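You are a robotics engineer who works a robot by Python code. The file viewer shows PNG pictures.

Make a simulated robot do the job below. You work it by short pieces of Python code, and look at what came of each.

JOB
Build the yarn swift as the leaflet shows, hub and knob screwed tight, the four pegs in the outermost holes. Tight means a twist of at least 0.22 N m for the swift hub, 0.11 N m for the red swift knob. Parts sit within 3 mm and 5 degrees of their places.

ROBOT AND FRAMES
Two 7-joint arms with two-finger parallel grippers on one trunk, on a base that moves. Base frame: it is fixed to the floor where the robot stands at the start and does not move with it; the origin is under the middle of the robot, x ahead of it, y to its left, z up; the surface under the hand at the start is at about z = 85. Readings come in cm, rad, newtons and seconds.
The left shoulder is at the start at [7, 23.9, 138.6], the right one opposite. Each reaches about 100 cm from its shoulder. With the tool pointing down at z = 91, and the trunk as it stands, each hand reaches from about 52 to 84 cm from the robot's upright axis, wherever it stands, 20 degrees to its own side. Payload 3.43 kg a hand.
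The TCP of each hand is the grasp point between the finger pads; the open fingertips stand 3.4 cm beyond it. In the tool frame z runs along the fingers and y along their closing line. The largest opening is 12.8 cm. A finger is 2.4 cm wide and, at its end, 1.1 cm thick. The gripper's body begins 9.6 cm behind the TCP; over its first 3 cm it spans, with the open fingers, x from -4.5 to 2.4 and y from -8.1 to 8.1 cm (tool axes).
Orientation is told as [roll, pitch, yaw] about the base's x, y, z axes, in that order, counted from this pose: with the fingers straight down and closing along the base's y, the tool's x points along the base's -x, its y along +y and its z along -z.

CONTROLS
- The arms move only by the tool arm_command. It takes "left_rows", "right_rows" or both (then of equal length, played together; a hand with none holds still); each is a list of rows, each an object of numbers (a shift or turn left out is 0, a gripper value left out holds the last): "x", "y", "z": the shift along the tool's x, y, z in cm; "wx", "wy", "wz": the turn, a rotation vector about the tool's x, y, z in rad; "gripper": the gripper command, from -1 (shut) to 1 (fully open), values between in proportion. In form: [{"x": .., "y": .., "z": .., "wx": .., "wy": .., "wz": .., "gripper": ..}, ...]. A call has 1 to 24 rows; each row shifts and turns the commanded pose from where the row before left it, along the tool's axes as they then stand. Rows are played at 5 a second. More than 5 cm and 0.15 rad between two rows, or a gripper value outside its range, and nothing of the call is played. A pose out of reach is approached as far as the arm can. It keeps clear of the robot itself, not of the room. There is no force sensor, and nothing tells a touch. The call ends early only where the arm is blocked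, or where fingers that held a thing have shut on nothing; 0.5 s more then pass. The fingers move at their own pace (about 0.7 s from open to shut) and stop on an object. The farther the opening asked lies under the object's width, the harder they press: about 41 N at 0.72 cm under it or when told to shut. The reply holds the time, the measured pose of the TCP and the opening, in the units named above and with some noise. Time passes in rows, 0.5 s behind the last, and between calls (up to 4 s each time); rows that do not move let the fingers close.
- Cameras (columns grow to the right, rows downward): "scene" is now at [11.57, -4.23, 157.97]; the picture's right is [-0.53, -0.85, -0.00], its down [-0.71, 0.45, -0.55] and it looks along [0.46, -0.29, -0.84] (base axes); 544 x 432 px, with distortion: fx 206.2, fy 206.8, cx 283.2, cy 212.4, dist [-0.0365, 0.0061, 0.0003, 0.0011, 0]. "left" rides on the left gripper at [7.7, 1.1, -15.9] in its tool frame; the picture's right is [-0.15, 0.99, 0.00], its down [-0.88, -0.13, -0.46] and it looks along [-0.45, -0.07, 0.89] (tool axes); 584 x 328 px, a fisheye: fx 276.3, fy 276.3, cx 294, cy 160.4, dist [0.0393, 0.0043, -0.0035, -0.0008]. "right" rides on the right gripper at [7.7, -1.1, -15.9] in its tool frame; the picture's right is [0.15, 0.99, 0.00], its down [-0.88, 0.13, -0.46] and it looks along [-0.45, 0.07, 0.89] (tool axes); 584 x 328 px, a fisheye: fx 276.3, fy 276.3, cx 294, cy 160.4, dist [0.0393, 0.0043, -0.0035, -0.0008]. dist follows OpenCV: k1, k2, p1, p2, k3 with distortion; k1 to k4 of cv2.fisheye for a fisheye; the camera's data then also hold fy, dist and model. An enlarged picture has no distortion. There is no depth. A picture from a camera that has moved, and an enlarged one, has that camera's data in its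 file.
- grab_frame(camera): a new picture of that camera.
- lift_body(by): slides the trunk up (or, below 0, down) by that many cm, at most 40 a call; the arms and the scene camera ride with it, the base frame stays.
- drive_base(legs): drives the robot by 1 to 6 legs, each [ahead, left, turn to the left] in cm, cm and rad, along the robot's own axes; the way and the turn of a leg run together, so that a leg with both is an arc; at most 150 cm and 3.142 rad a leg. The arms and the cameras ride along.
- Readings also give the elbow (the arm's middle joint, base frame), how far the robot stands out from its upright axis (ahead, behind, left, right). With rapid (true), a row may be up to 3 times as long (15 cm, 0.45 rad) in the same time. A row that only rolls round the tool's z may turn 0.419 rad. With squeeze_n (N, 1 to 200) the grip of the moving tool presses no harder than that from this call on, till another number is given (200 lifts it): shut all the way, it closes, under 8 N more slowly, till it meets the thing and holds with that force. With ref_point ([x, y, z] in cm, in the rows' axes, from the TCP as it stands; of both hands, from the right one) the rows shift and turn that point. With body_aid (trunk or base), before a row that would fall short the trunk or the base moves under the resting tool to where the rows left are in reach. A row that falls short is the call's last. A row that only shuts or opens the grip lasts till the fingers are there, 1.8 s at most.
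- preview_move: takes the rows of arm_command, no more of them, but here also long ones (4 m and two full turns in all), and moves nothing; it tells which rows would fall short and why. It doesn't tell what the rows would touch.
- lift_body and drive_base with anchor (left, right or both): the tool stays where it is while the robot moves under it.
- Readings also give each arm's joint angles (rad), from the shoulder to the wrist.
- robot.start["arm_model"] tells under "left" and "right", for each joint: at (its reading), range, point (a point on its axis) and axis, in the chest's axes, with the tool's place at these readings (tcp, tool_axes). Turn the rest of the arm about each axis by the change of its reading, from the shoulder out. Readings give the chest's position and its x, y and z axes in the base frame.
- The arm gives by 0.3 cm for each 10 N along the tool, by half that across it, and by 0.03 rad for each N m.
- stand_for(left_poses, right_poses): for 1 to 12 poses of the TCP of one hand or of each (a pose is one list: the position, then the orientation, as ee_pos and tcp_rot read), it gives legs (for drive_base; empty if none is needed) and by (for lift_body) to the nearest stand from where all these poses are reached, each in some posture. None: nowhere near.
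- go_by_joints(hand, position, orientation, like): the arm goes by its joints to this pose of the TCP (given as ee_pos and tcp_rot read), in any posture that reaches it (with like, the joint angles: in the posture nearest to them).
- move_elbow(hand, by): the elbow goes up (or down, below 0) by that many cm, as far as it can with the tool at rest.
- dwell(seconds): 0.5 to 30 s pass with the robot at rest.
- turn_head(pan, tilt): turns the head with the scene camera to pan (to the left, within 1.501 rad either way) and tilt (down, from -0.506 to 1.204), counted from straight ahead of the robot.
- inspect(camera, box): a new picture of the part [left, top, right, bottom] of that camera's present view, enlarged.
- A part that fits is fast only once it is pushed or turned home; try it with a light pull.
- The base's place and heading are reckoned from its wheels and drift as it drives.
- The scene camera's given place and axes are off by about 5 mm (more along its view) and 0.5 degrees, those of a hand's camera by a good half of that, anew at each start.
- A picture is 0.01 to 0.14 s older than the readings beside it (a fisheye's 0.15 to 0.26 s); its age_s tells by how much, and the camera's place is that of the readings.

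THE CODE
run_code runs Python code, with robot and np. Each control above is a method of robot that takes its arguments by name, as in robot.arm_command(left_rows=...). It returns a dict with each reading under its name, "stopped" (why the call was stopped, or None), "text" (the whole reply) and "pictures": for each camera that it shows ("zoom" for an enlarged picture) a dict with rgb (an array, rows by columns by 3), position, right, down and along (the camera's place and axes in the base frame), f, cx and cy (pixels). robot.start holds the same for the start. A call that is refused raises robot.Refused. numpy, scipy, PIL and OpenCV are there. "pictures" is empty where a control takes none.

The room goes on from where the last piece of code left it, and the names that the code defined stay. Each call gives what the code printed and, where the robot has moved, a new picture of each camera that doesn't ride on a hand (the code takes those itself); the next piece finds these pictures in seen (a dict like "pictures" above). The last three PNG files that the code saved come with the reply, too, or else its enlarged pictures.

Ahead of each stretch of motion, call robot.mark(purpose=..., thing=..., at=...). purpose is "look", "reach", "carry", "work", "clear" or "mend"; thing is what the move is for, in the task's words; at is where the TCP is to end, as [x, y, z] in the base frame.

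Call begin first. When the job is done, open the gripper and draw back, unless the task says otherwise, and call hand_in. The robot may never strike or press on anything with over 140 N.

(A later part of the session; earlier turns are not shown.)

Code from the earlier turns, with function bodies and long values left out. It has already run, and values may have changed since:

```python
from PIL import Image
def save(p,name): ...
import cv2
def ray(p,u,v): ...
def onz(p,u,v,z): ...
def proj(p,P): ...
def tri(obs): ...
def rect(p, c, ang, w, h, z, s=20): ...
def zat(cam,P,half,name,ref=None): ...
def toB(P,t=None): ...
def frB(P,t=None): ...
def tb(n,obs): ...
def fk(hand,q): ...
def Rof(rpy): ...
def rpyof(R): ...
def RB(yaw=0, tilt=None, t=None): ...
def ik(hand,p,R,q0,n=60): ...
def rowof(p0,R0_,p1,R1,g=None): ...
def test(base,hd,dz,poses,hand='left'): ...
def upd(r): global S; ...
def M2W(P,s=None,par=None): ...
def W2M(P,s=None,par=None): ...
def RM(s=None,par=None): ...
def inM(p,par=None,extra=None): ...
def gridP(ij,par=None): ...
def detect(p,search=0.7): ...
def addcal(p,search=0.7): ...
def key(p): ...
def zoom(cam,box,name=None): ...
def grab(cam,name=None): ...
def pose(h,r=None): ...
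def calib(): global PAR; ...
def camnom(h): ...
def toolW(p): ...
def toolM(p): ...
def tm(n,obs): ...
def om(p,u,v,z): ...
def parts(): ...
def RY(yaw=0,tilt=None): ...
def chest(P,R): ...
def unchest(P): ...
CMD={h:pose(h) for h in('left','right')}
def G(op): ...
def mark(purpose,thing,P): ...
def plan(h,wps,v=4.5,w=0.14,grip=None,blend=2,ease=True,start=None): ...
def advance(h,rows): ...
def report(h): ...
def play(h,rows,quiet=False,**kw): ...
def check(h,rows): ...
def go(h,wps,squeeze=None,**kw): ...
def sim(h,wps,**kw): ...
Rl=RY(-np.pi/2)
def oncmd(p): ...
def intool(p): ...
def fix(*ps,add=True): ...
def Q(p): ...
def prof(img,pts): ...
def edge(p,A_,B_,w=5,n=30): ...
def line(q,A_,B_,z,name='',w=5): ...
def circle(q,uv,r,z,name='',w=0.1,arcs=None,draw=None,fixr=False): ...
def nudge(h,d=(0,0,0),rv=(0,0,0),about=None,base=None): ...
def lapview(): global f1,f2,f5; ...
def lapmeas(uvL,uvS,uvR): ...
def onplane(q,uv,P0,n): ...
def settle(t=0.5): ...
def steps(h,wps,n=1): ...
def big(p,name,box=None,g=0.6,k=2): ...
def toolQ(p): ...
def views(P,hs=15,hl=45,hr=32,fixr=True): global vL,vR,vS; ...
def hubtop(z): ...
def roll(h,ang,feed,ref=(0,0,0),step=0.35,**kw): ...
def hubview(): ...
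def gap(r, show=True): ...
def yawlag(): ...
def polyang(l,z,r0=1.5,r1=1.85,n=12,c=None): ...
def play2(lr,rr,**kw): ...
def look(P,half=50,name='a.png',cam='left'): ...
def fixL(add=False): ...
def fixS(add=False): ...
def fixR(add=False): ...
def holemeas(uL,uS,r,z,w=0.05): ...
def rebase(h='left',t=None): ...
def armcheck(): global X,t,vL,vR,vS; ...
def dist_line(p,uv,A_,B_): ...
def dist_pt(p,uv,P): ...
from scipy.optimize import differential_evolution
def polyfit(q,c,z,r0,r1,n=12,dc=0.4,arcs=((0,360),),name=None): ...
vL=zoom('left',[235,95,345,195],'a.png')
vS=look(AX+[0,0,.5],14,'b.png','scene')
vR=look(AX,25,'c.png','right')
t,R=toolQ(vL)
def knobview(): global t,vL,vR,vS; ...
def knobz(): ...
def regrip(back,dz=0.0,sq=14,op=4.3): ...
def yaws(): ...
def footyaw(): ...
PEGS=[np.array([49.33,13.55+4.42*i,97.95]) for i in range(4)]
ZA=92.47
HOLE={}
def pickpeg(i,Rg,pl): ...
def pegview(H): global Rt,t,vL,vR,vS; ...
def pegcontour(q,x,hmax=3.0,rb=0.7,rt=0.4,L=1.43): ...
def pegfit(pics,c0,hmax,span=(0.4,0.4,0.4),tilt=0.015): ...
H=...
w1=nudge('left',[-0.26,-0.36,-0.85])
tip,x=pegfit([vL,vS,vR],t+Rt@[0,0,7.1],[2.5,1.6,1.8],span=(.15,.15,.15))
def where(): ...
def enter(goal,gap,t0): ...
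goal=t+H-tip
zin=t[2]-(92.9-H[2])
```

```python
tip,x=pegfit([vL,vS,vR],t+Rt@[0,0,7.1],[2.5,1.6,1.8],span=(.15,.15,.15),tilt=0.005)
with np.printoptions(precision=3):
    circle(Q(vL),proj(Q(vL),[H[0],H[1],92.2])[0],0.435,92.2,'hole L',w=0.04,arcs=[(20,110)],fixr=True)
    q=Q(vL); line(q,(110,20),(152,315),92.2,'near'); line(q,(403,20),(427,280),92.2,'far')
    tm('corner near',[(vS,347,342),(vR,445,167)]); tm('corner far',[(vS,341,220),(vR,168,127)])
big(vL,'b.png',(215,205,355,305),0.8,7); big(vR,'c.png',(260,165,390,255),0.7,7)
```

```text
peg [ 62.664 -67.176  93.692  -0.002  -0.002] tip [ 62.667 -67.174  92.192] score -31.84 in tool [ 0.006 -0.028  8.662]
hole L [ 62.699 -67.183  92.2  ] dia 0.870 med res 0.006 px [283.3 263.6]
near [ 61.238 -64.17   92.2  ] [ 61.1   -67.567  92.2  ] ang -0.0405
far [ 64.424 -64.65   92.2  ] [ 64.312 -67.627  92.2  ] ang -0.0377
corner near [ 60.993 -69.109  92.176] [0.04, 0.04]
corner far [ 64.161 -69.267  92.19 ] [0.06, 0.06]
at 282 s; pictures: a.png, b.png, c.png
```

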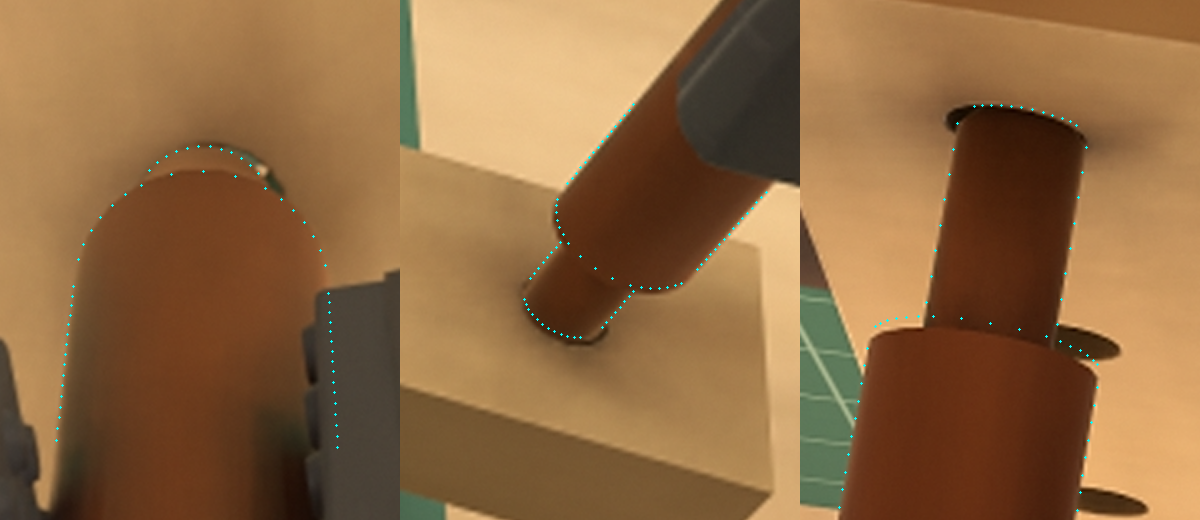

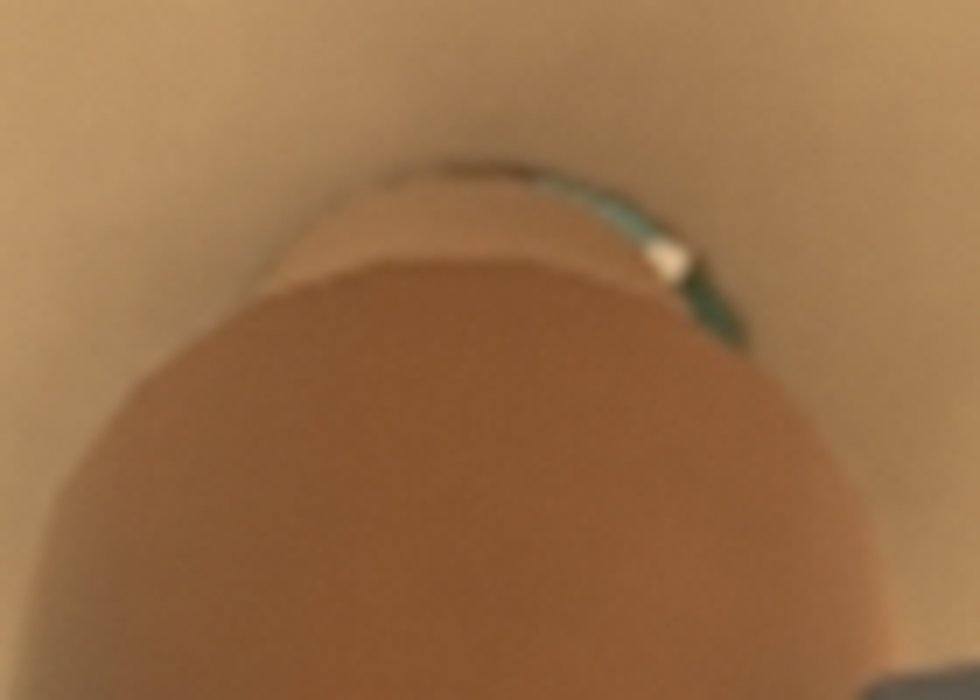

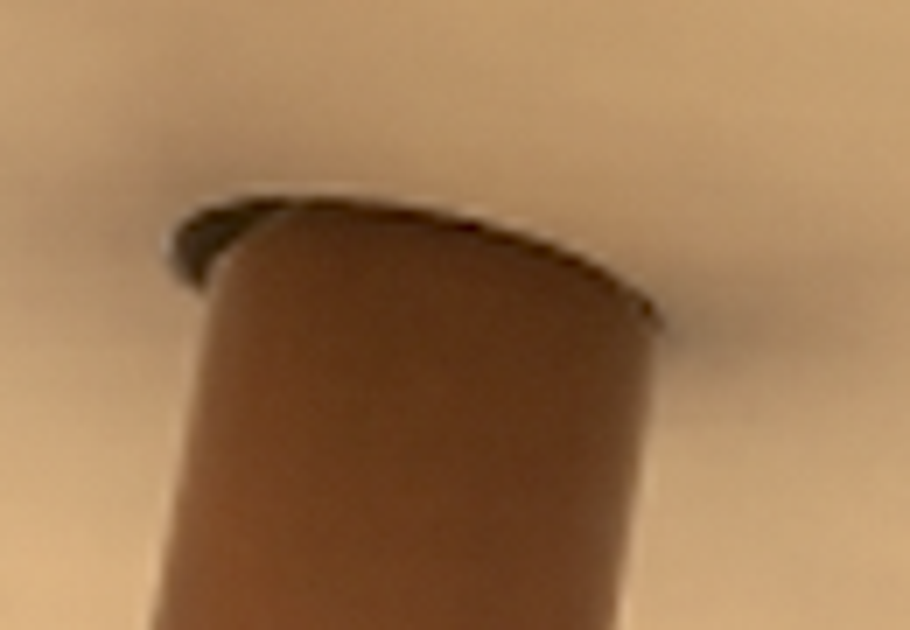

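```python
rebase('left',t)
mark('work','peg 1',H+[0,0,7.1])
play('left',steps('left',[nudge('left',[0.12,0,0])],1)+[{},{}])
pegview(H); print('depth',zin-t[2])
```

```text
left t 283.0 pos [ 62.83 -67.29 100.59] meas-cmd [ 0.03 -0.13 -0.26] mrad [-0.  -2.  -0.4] open 1.29 q [ 1.66 -0.07 -1.76  1.32  1.7  -1.4  -0.02] elbow [ 58.24 -33.93 129.58]
fix left [29, 14, 25] [ 0.1  -0.03 -0.17] [ 0.51 -0.43  0.28]
fix scene [129] [0.01 0.01 0.01] [-0.14 -0.01 -0.19]
fix right [63, 42] [-0.11 -0.02 -0.07] [0.27 1.79 1.14]
tool [ 62.79 -67.14 100.65] [-0.    0.02 -0.2 ] [ 0.12 -2.2   0.63]
depth 0.47769903896275423
at 283 s; pictures: scene, a.png, b.png, c.png
```

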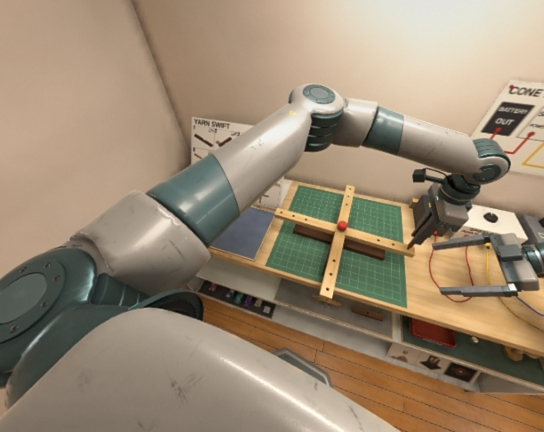

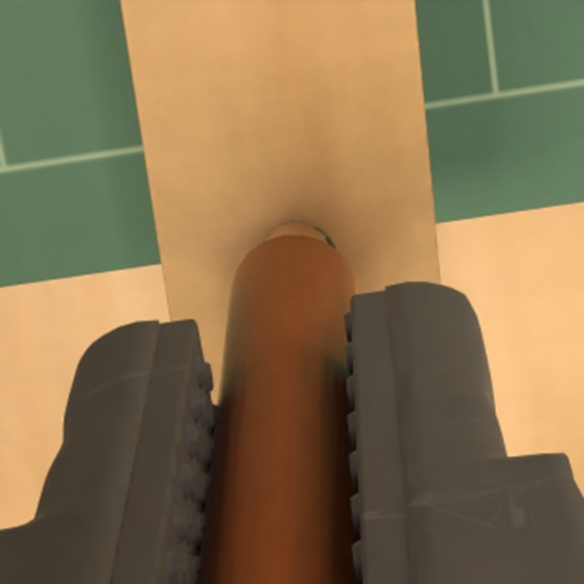

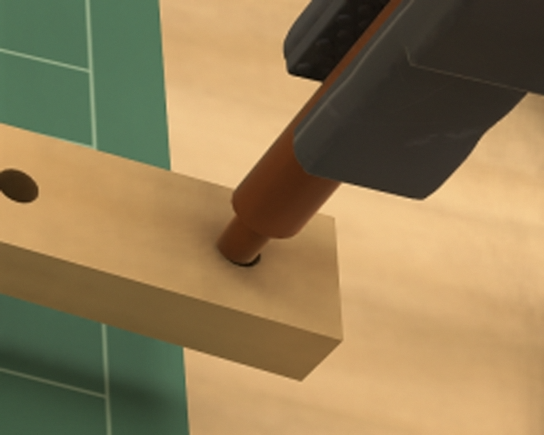

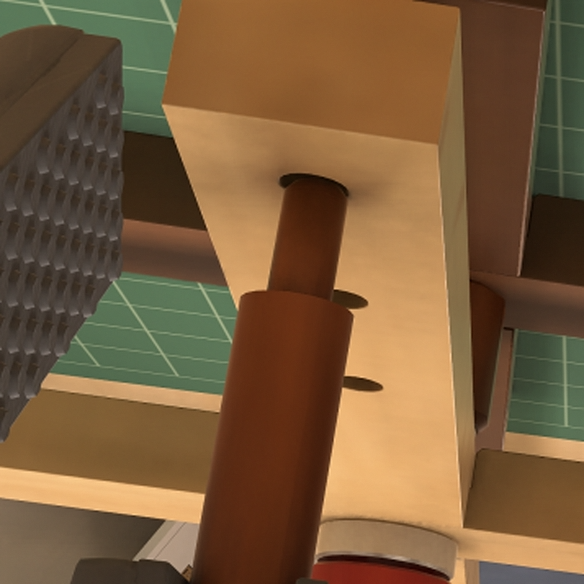

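```python
settle(1.0); report('left')
pegview(H); print('depth',zin-t[2])
big(vR,'c.png',(140,60,480,340),0.7,3); aS=zoom('scene',[270,180,430,305],'b.png')
```

```text
left t 284.0 pos [ 62.83 -67.34 100.58] meas-cmd [ 0.03 -0.18 -0.27] mrad [ 2.  -2.  -0.4] open 1.29 q [ 1.66 -0.07 -1.76  1.32  1.7  -1.4  -0.02] elbow [ 58.06 -33.75 129.57]
fix left [28, 14, 24] [ 0.15 -0.06 -0.03] [ 1.05  0.84 -1.92]
fix scene [130] [0.   0.   0.01] [-0.14 -0.   -0.26]
fix right [63, 42] [-0.12 -0.02 -0.05] [0.38 1.79 1.13]
tool [ 62.84 -67.18 100.66] [ 0.05 -0.02 -0.2 ] [ 1.64 -2.5   0.41]
depth 0.47189591835540057
at 284 s; pictures: scene, a.png, c.png, b.png
```

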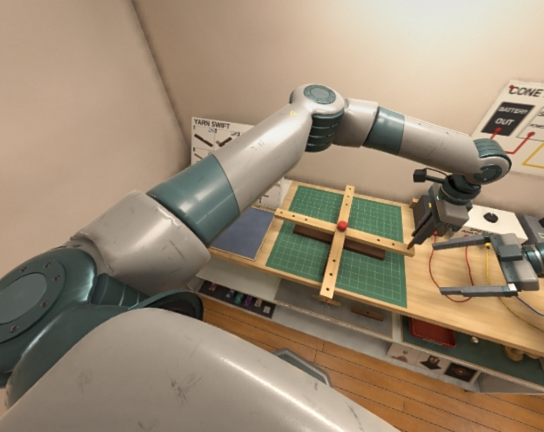

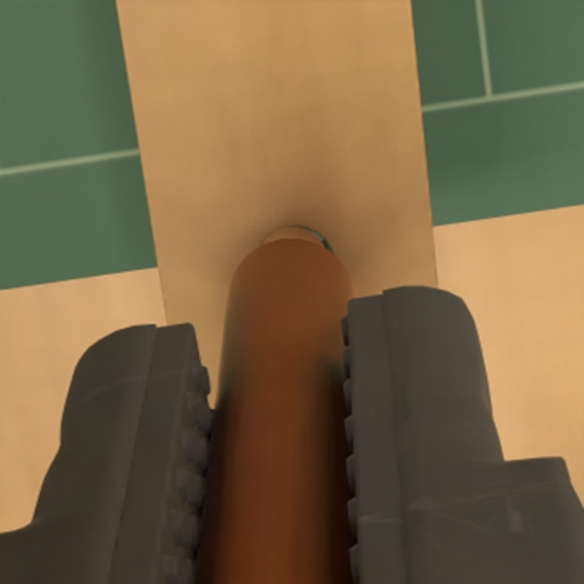

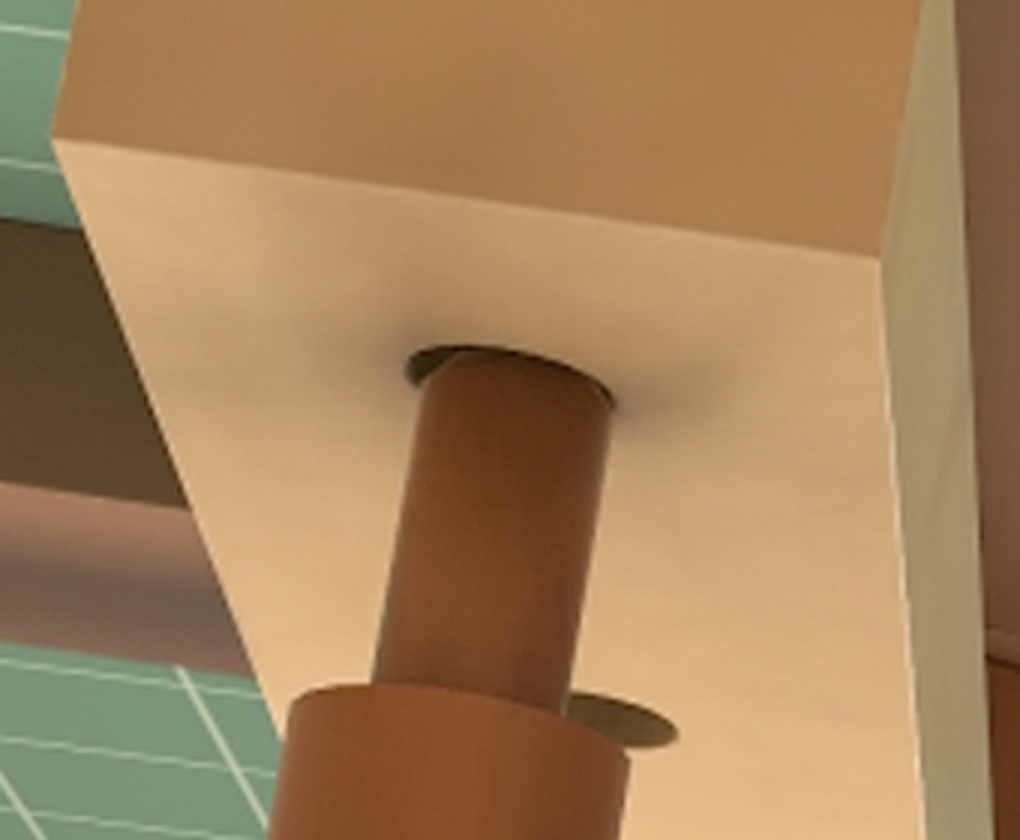

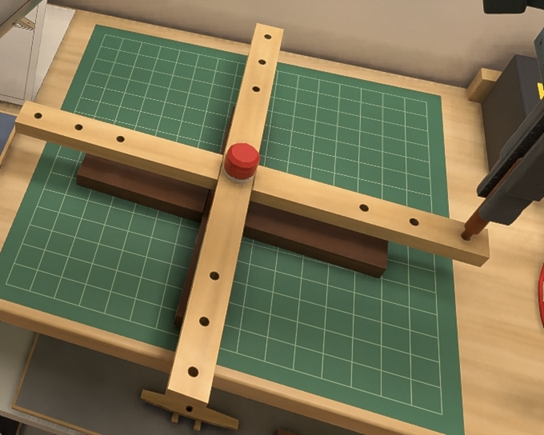

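```python
CEN=np.array([*((HOLE['right']+HOLE['left'])/2)[:2],90.7])
def pegstate():
    # heights of the peg's shoulder and of the arm at the hole, from the right camera
    q=Q(vR); sh=t+Rt@[0,-0.02,7.08]
    print('shoulder',sh)
    return sh
rebase('left',t)
w1=nudge('left',[0,0,-0.5],[0.03,0,0],about=t-[0,0,8.7])
mark('work','peg 1',H+[0,0,6.2])
play('left',steps('left',[w1],4)+[{},{}])
pegview(H-[0,0,0.8]); print('depth',zin-t[2]); pegstate()
aS=zoom('scene',[270,180,430,305],'b.png')
```

```text
left t 285.2 pos [ 62.76 -67.54 100.16] meas-cmd [-0.08 -0.1   0.01] mrad [-2.   3.  -2.3] open 1.29 q [ 1.65 -0.09 -1.77  1.28  1.71 -1.43 -0.03] elbow [ 58.09 -34.92 129.42]
fix left [30, 14, 25] [ 0.13 -0.04  0.03] [0.67 2.27 1.28]
fix scene [132] [-0.    0.01  0.01] [-0.13 -0.02 -0.25]
fix right [64, 43] [-0.1  -0.01 -0.05] [0.41 1.71 1.15]
tool [ 62.81 -67.41 100.24] [-0.04  0.03  0.08] [-1.77  1.93  0.33]
depth 0.8945153479710797
shoulder [ 62.77 -67.21  93.16]
at 285 s; pictures: scene, a.png, c.png, b.png
```

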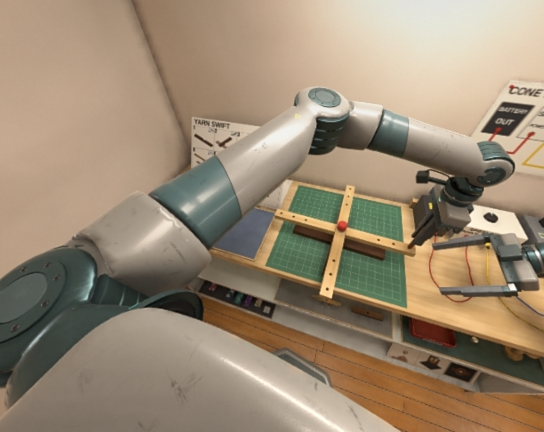

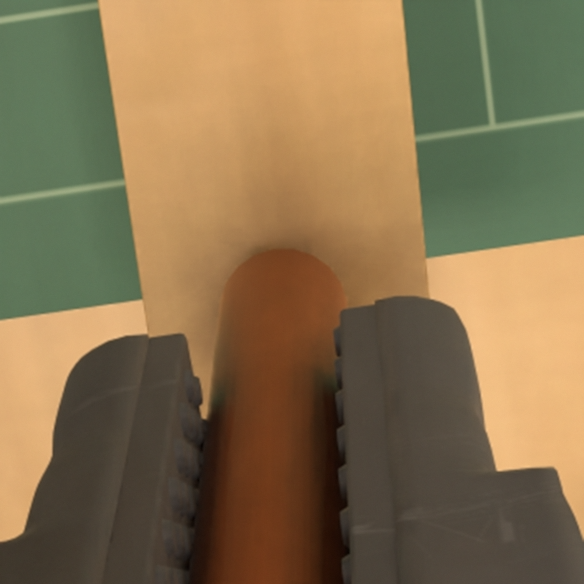

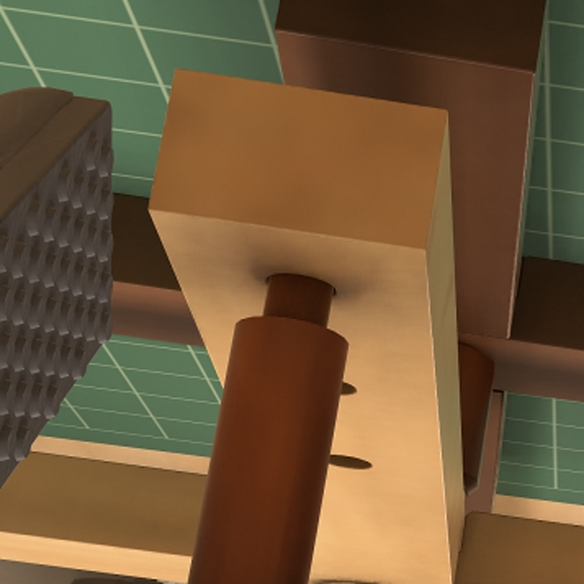

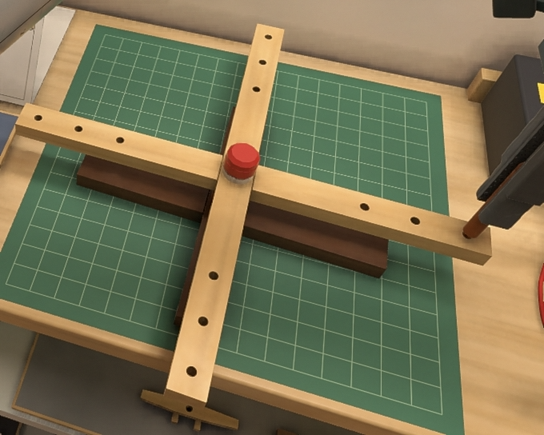

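```python
rebase('left',t)
w1=nudge('left',[0,0,-0.1],[-0.022,0,0],about=[62.77,-67.2,92.4]); w2=nudge('left',[0,0,-0.8],base=w1)
mark('work','peg 1',w2[0])
play('left',steps('left',[w1,w2],[2,4])+[{},{}])
pegview(H-[0,0,0.8]); print('depth',zin-t[2]); pegstate()
big(vR,'c.png',(130,130,470,400),0.7,3)
```

```text
left t 286.9 pos [ 62.72 -67.41  99.18] meas-cmd [-0.08 -0.17 -0.16] mrad [ 5.  -0.  -1.4] open 1.29 q [ 1.64 -0.08 -1.77  1.31  1.69 -1.4  -0.02] elbow [ 58.19 -34.51 128.75]
fix left [29, 13, 23] [ 0.13 -0.05 -0.15] [1.81 1.31 1.06]
fix scene [130] [0.   0.01 0.01] [-0.18 -0.02 -0.27]
fix right [63, 42] [-0.12 -0.02 -0.06] [0.32 1.8  1.15]
tool [ 62.78 -67.26  99.36] [-0.03 -0.02  0.02] [ 3.11 -1.95  0.  ]
depth 1.7733135548998433
shoulder [ 62.77 -67.18  92.28]
at 287 s; pictures: scene, a.png, b.png, c.png
```

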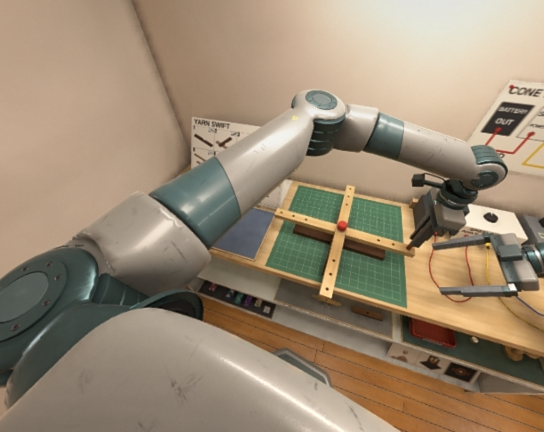

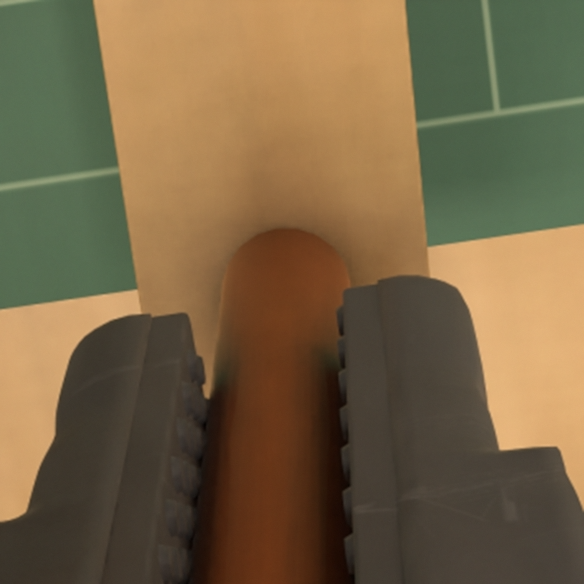

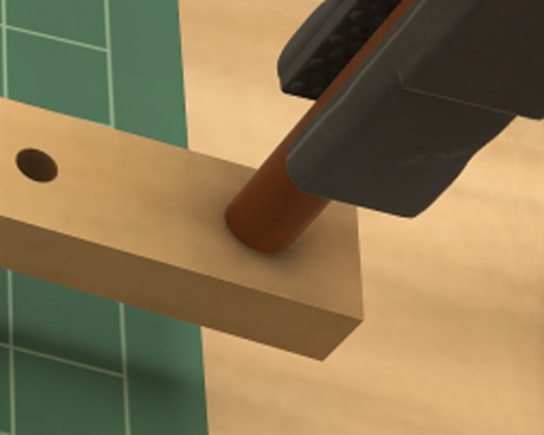

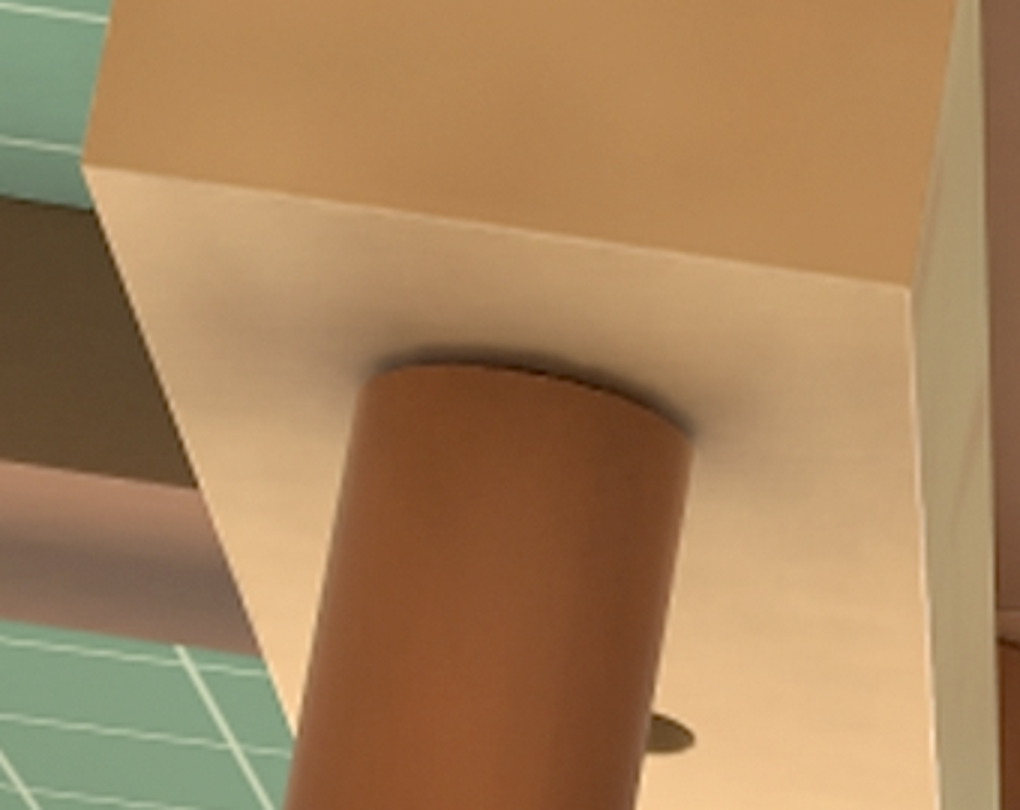

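```python
rebase('left',t); home=CMD['left']
bx=[float(x) for x in np.r_[proj(inM(grab('right')),H)[0]-32,proj(inM(grab('right')),H)[0]+32]]
w1=nudge('left',[0,0,-0.25],[0.032,0,0],about=CEN)
mark('work','peg 1',w1[0])
play('left',steps('left',[w1],4)+[{},{}]); ra=zoom('right',bx); t1=where(); print(t1,t1-CMD['left'][0]); sa=zoom('scene',[270,180,430,305],'b.png')
w2=nudge('left',[0,0,0.45],[-0.012,0,0],about=CEN,base=home)
play('left',steps('left',[home,w2],[3,3])+[{},{}]); rb=zoom('right',bx); t1=where(); print(t1,t1-CMD['left'][0])
Image.fromarray(np.hstack([ra['rgb'],rb['rgb']])).save('c.png')
```

```text
left t 288.4 pos [ 62.79 -67.59  98.36] meas-cmd [ 0.01 -0.06 -0.07] mrad [ 0.  -1.   0.6] open 1.29 q [ 1.63 -0.1  -1.78  1.27  1.68 -1.42 -0.03] elbow [ 57.66 -35.28 128.07]
fix left [29, 14, 23] [ 0.13 -0.05 -0.1 ] [ 3.16 -0.05 -1.29]
[ 62.8  -67.49  98.44] [0.02 0.03 0.01]
left t 290.1 pos [ 62.8  -67.28  99.89] meas-cmd [ 0.02 -0.12 -0.17] mrad [-1.   1.   0.6] open 1.29 q [ 1.65 -0.06 -1.77  1.33  1.7  -1.39 -0.02] elbow [ 58.25 -33.49 129.09]
fix left [29, 13, 25] [ 0.27 -0.05  0.  ] [ 1.58 -2.71 -1.55]
[ 62.82 -67.12  99.95] [ 0.04  0.04 -0.11]
at 290 s; pictures: scene, b.png, c.png
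```

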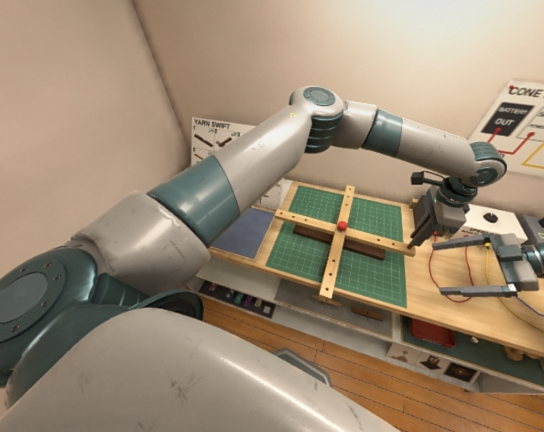

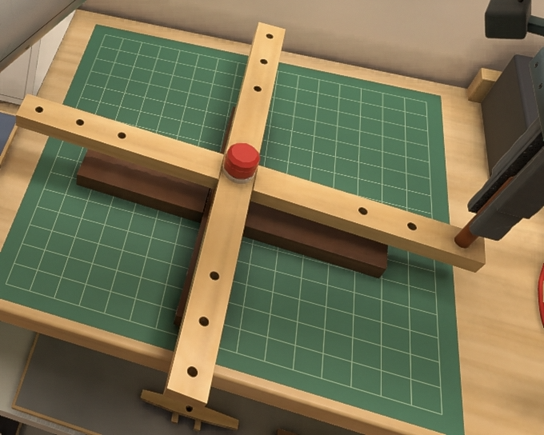

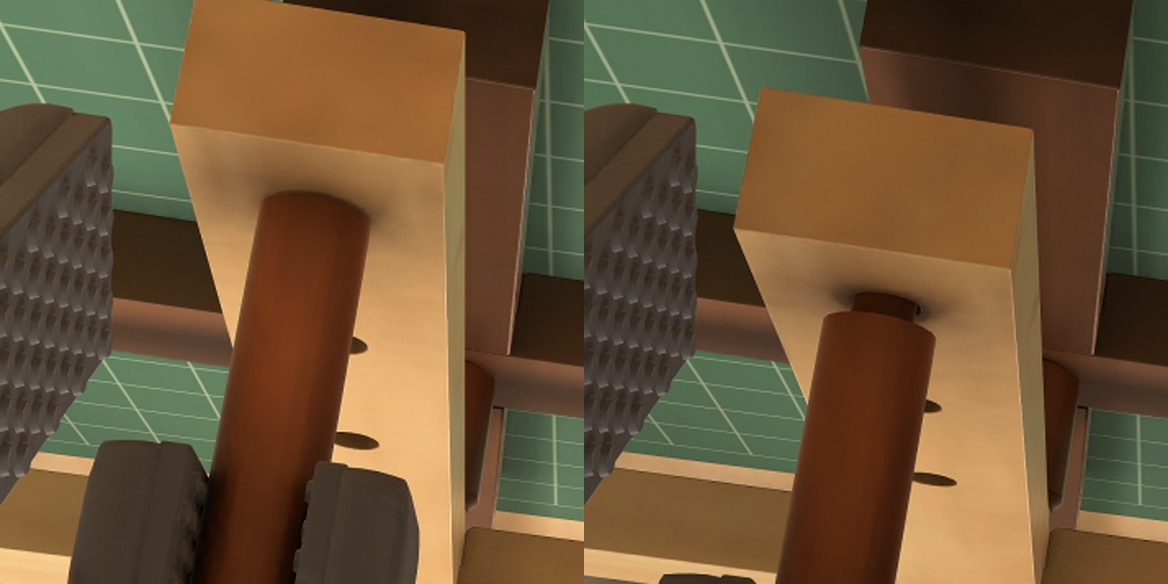

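```python
rebase('left',t1)
w1=(np.array([t1[0],t1[1]-0.05,99.45]),Rl)
mark('work','peg 1',w1[0])
play('left',steps('left',[w1],3),quiet=True)
def release(i):
    mark('clear','peg %d'%(i+1),CMD['left'][0]+[0,0,5])
    play('left',[{'gripper':G(2.2)},{'gripper':G(3.6)}])
release(0)
p=CMD['left'][0]; pg=PEGS[1]
mark('reach','peg 2',[pg[0],pg[1],94.9])
go('left',[(p+[0,4,3],Rl),([56,-25,104],Rl),(pg+[0,-6,6],Rl),(pg+[0,0,4.6],Rl)],v=4.3); settle()
pl=look(pg,55,'a.png'); fixS(); fixR()
aS=zoom('scene',[270,180,430,305],'b.png'); aR=look(H+[0,0,2],50,'c.png','right')
```

```text
left t 292.0 pos [ 62.62 -67.29  99.43] meas-cmd [-0.2  -0.12 -0.02] mrad [-2.   1.  -1.4] open 3.61 q [ 1.64 -0.07 -1.77  1.32  1.69 -1.38 -0.02] elbow [ 58.23 -34.18 128.99]
left t 297.9 pos [ 49.22  17.78 102.6 ] meas-cmd [-0.11 -0.19  0.05] mrad [-2.   0.  -1.4] open 3.61 q [ 1.92  1.89 -1.81  1.94  1.5  -1.7  -1.33] elbow [ 15.52  22.78 122.46]
fix scene [132] [0.   0.01 0.01] [-0.14 -0.   -0.23]
fix right [63, 42] [-0.07 -0.06 -0.03] [-0.26  0.19  1.64]
at 298 s; pictures: scene, a.png, b.png, c.png
```

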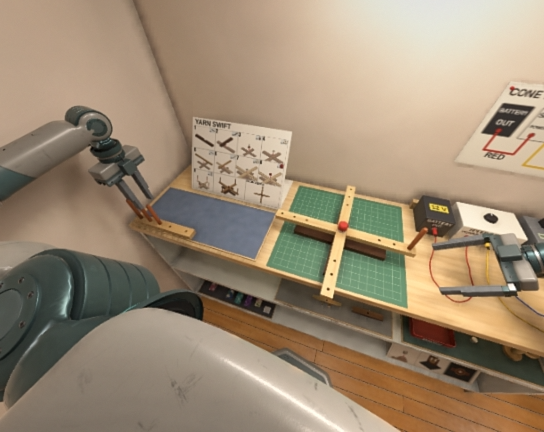

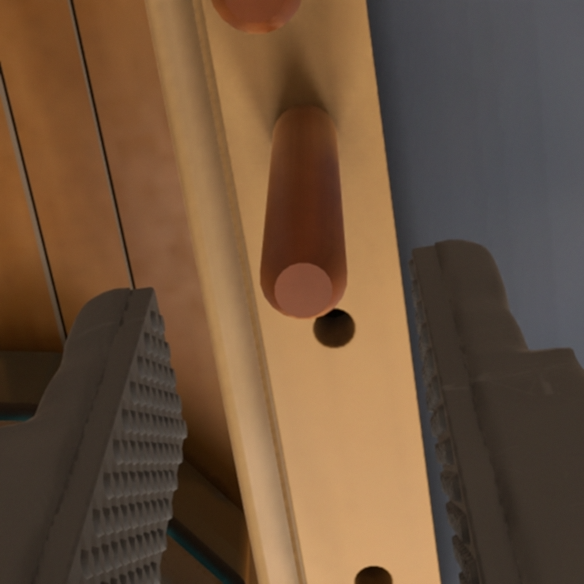

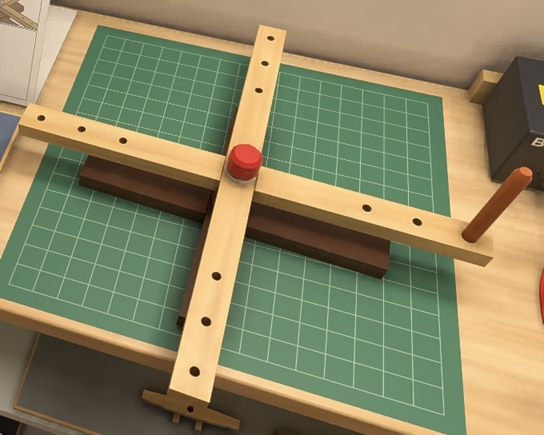

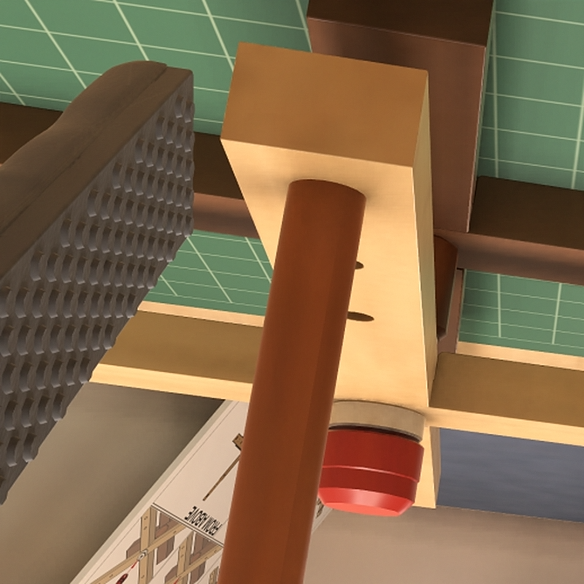

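```python
print('table back',om(aS,240,34,84.7),om(aS,400,62,84.7))
def holes(names):
    for nm in names:
        z_=look(HOLE[nm],14,None,'scene'); HOLE[nm],_=circle(Q(z_),proj(Q(z_),HOLE[nm])[0],0.43,ZA,nm,w=0.25)
holes(['far','left','near'])
PLUV=(303,289)
g=pickpeg(1,Rl,pl); off=pose('left')[0]-CMD['left'][0]
H=HOLE['far']; Rf=RY(-0.15); tgt=H+[0.1,0.05,(94.9-87.8)+1.6+0.7]
mark('carry','peg 2',H+[0,0,7.1])
r1,_=plan('left',[(g+[0,0,2.4],Rl)],v=0.8,ease=False)
r2,_=plan('left',[(g+[0,0,5],Rl),([54,6,106.5],RY(-1.3)),([64,-15,107],RY(-0.7)),([72,-34,106.5],Rf),(tgt+[-1.5,1.5,3.5],Rf),(tgt+[0,0,1.5],Rf),(tgt,Rf)],v=4,blend=1.5,start=(g+[0,0,2.4],Rl))
print(len(r1+r2),check('left',[rowof(*CMD['left'],np.array([64,-15,107]),RY(-0.7)),rowof(np.array([64,-15,107]),RY(-0.7),tgt-[0,0,3],Rf)]))
play('left',r1+r2); settle()
pegview(H)
```

```text
table back [ 93.3  -43.88  84.7 ] [ 94.22 -64.34  84.7 ]
far [ 84.452 -47.002  92.47 ] dia 0.848 med res 0.005 px [267.9 216.2]
left [ 64.3   -25.215  92.47 ] dia 0.852 med res 0.001 px [269.8 217.2]
near [ 42.512 -45.371  92.47 ] dia 0.862 med res 0.001 px [272.8 217.5]
peg top [49.472 18.108 97.95 ] dia 0.896 med res 0.006 px [303.2 290.7]
[ 0.18  0.31 -4.66]
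left t 301.5 pos [49.39 18.13 94.88] meas-cmd [-0.08  0.02 -0.02] mrad [-1.  -3.   0.6] open 1.29 q [ 1.87  1.89 -1.99  1.91  1.44 -1.47 -1.34] elbow [ 15.79  22.84 122.28]
25 every row is in reach
left t 308.4 pos [ 84.59 -46.99 101.85] meas-cmd [ 0.03 -0.04 -0.02] mrad [ 2.5 -3.4 -0.2] open 1.29 q [ 1.66  0.2  -1.81  0.93  1.77 -1.44  0.74] elbow [ 60.85 -22.75 129.23]
fix left [16, 38, 26] [ 0.09 -0.   -0.04] [1.12 0.52 0.76]
fix scene [130] [0.   0.01 0.01] [-0.07  0.04 -0.22]
fix right [62, 42] [-0.04 -0.12 -0.07] [-0.66  0.39 -0.2 ]
tool [ 84.62 -46.81 101.92] [0.07 0.15 0.05] [ 2.96 -4.62  0.53]
at 309 s; pictures: scene, a.png, b.png, c.png
```

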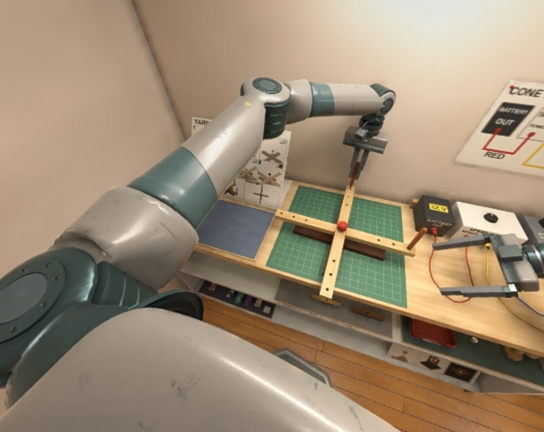

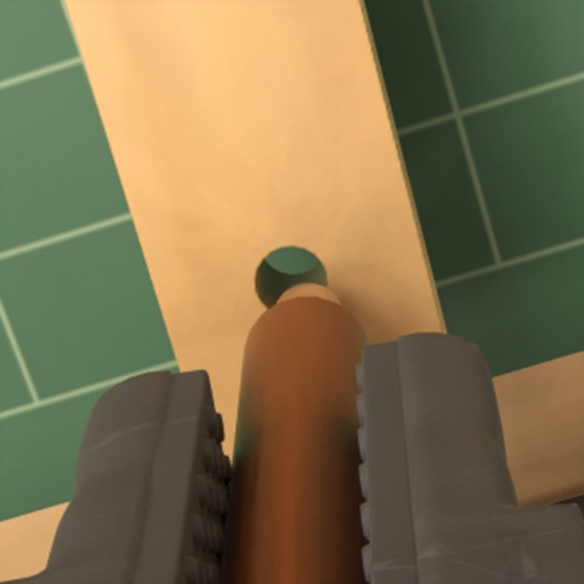

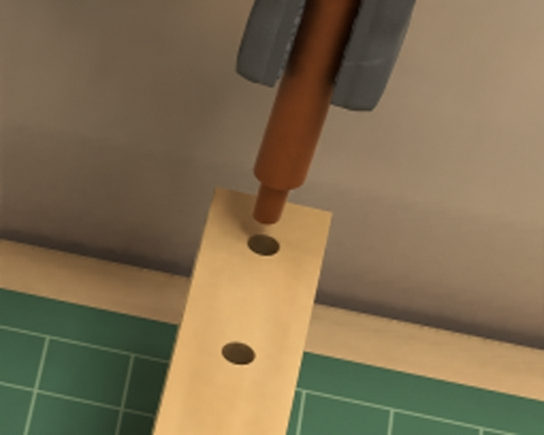

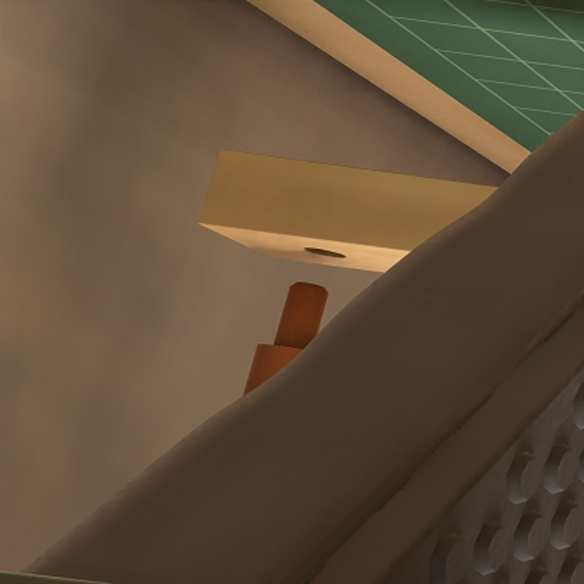

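```python
def pegcontour(q,x,hmax=3.0,rb=0.7,rt=0.4,L=1.47):
    c=np.array(x[:3]); d=np.array([x[3],x[4],1.]); d/=np.linalg.norm(d)
    v=q['position']-c; e1=v-d*(v@d); D=np.linalg.norm(e1); e1/=D; e2=np.cross(d,e1); te=(v@d)/D; hid=np.sqrt(rb**2-rt**2)*te
    P=[];T=[]
    for r,hs in((rb,np.linspace(0.1,hmax,16)),(rt,np.linspace(-L+0.05,-hid-0.1,8) if hid<L-0.2 else [])):
        al=np.arccos(r/D)
        for sg in(1,-1):
            for h in hs: P.append(c+h*d+r*(np.cos(al)*e1+sg*np.sin(al)*e2)); T.append(d)
    for r,h,th in((rb,0,np.r_[np.linspace(-1.3,-0.65,6),np.linspace(0.65,1.3,6),np.linspace(-.5,.5,5)]),((rt,-L) if te>1.1 else (0.3,-1.6))+(np.linspace(-0.8,0.8,12),)):
        for a in th: P.append(c+h*d+r*(np.cos(a)*e1+np.sin(a)*e2)); T.append(-np.sin(a)*e1+np.cos(a)*e2)
    P=np.array(P); uv=proj(q,P); tg=proj(q,P+0.01*np.array(T))-uv; tg/=np.linalg.norm(tg,axis=1)[:,None]
    return uv,np.c_[-tg[:,1],tg[:,0]]
def pegoffset(H,ztool,show=True):
    """differential measure in the left camera: hole's near arc against the tenon's near arc"""
    global t,Rt,vL
    fixL(); vL=look(H+[0,0,0.7],26,'a.png' if show else None); q=Q(vL); t,Rt=toolQ(vL)
    az=np.degrees(np.arctan2(*(q['position']-H)[1::-1])); ct=t+Rt@[0,-0.02,ztool-0.13]
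    ch,_=circle(q,proj(q,H)[0],0.435,H[2],'hole',w=0.08,arcs=[(az-70,az+70)],fixr=True)
    tip=t+Rt@TIP
    with np.printoptions(precision=3): print('tip',tip,'hole-tip',ch-tip)
    return ch-tip
tip,x=pegfit([vL,vS,vR],t+Rt@[0,0,7.1],[2.5,2.5,0.3],span=(.2,.2,.35),tilt=0.006)
tip=x[:3]-1.6*np.array([x[3],x[4],1])
_,u1=circle(Q(vS),(263,245),0.43,ZA,'hole S',w=0.08); _,u2=circle(Q(vL),proj(Q(vL),H)[0],0.435,ZA,'hole L',w=0.08,arcs=[(100,280)],fixr=True)
H=tm('hole',[(vS,*u1),(vL,*u2),(vR,324.5,252)]); print(H-tip)
def settip(tip):
    global TIP
    q=Q(vL); az=np.degrees(np.arctan2(*(q['position']-tip)[1::-1]))
    c1,_=circle(q,proj(q,tip+[0,0,0.13])[0],0.4,tip[2]+0.13,'tenon L',w=0.05,arcs=[(az-55,az+55)],fixr=True)
    c2,_=circle(q,proj(q,tip+[0,0,1.6])[0],0.7,tip[2]+1.6,'shoulder L',w=0.05,arcs=[(az-80,az+80)],fixr=True)
    TIP=Rt.T@(np.r_[(c1[:2]+c2[:2])/2,tip[2]]-t); print('TIP',TIP)
settip(tip); d=pegoffset(H,TIP[2],False)
assert np.linalg.norm((d-(H-tip))[:2])<0.1
rebase('left',t)
play('left',steps('left',[nudge('left',[0.8*d[0],0.8*d[1],d[2]+0.3])],3)+[{},{}])
d=pegoffset(H,TIP[2])
```

```text
peg [ 84.742 -46.818  94.827   0.002  -0.004] tip [ 84.74  -46.813  93.327] score -28.03 in tool [-0.08  -0.021  8.595]
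hole S [ 84.452 -47.004  92.47 ] dia 0.849 med res 0.006 px [263.  244.7]
hole L [ 84.548 -46.958  92.47 ] dia 0.870 med res 0.002 px [290.9 281.9]
hole [ 84.54 -46.98  92.42] [0.03, 0.03, 0.01]
[-0.2  -0.17 -0.8 ]
tenon L [ 84.745 -46.807  93.357] dia 0.800 med res 0.001 px [307.8 316.4]
shoulder L [ 84.753 -46.817  94.827] dia 1.400 med res 0.004 px [306.7 358.3]
TIP [-0.09 -0.02  8.7 ]
fix left [16, 38, 26] [ 0.08 -0.   -0.04] [1.13 0.53 0.77]
hole [ 84.558 -46.964  92.424] dia 0.870 med res 0.002 px [286.3 283.3]
tip [ 84.749 -46.812  93.227] hole-tip [-0.191 -0.152 -0.803]
left t 309.9 pos [ 84.41 -47.11 101.27] meas-cmd [-0.06 -0.18 -0.15] mrad [ 2.5 -3.4 -0.2] open 1.29 q [ 1.65  0.2  -1.81  0.94  1.76 -1.43  0.75] elbow [ 60.48 -22.83 129.18]
fix left [17, 37, 26] [ 0.1   0.09 -0.12] [0.6  1.32 1.25]
hole [ 84.556 -46.962  92.424] dia 0.870 med res 0.002 px [282.4 274.2]
tip [ 84.583 -46.926  92.734] hole-tip [-0.028 -0.036 -0.311]
at 310 s; pictures: scene, a.png
```

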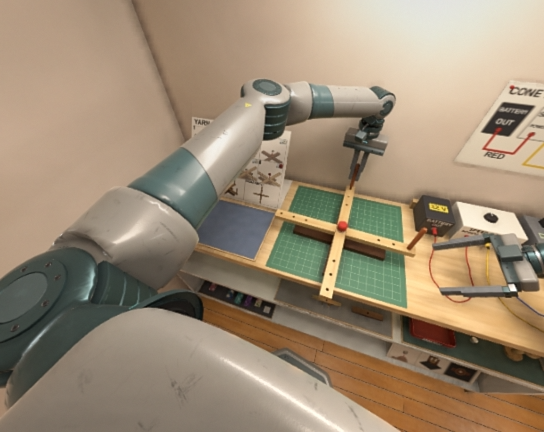

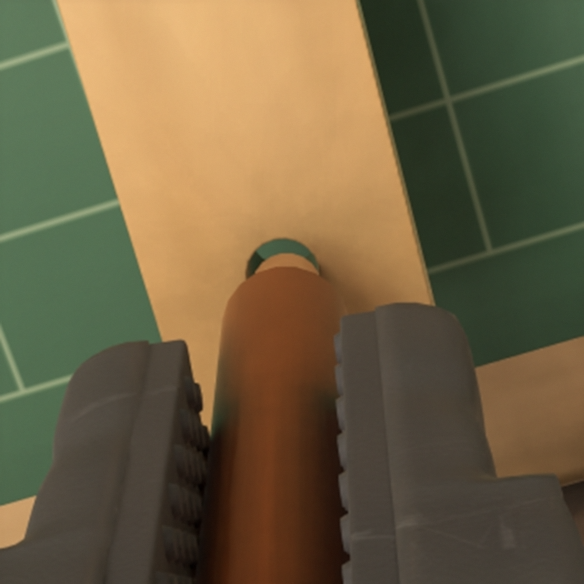

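```python
rebase('left',t)
mark('work','peg 2',H+[0,0,7.1])
play('left',steps('left',[nudge('left',[d[0],d[1],-0.12]),nudge('left',[d[0],d[1],d[2]-0.35])],[1,4])+[{},{}])
pegview(H); print('tip',t+Rt@TIP,H)
big(vL,'a.png',(190,180,390,340),0.8,5); big(vR,'c.png',(180,150,420,370),0.7,4); big(vS,'b.png',(190,140,350,300),0.8,5)
```

```text
left t 311.7 pos [ 84.49 -47.1  100.66] meas-cmd [ 0.06 -0.14 -0.11] mrad [ 2.5 -3.4 -0.2] open 1.29 q [ 1.64  0.2  -1.81  0.94  1.75 -1.42  0.75] elbow [ 60.26 -22.45 128.81]
fix left [17, 38, 25] [ 0.17 -0.02  0.02] [1.28 0.03 1.03]
fix scene [130] [-0.    0.01  0.01] [-0.07  0.02 -0.26]
fix right [61, 42] [-0.03 -0.1  -0.06] [-0.53  0.42 -0.25]
tool [ 84.42 -46.91 100.64] [-0.01  0.05 -0.13] [ 2.69 -4.52  0.44]
tip [ 84.55 -46.92  91.94] [ 84.54 -46.98  92.42]
at 312 s; pictures: scene, a.png, c.png, b.png
```

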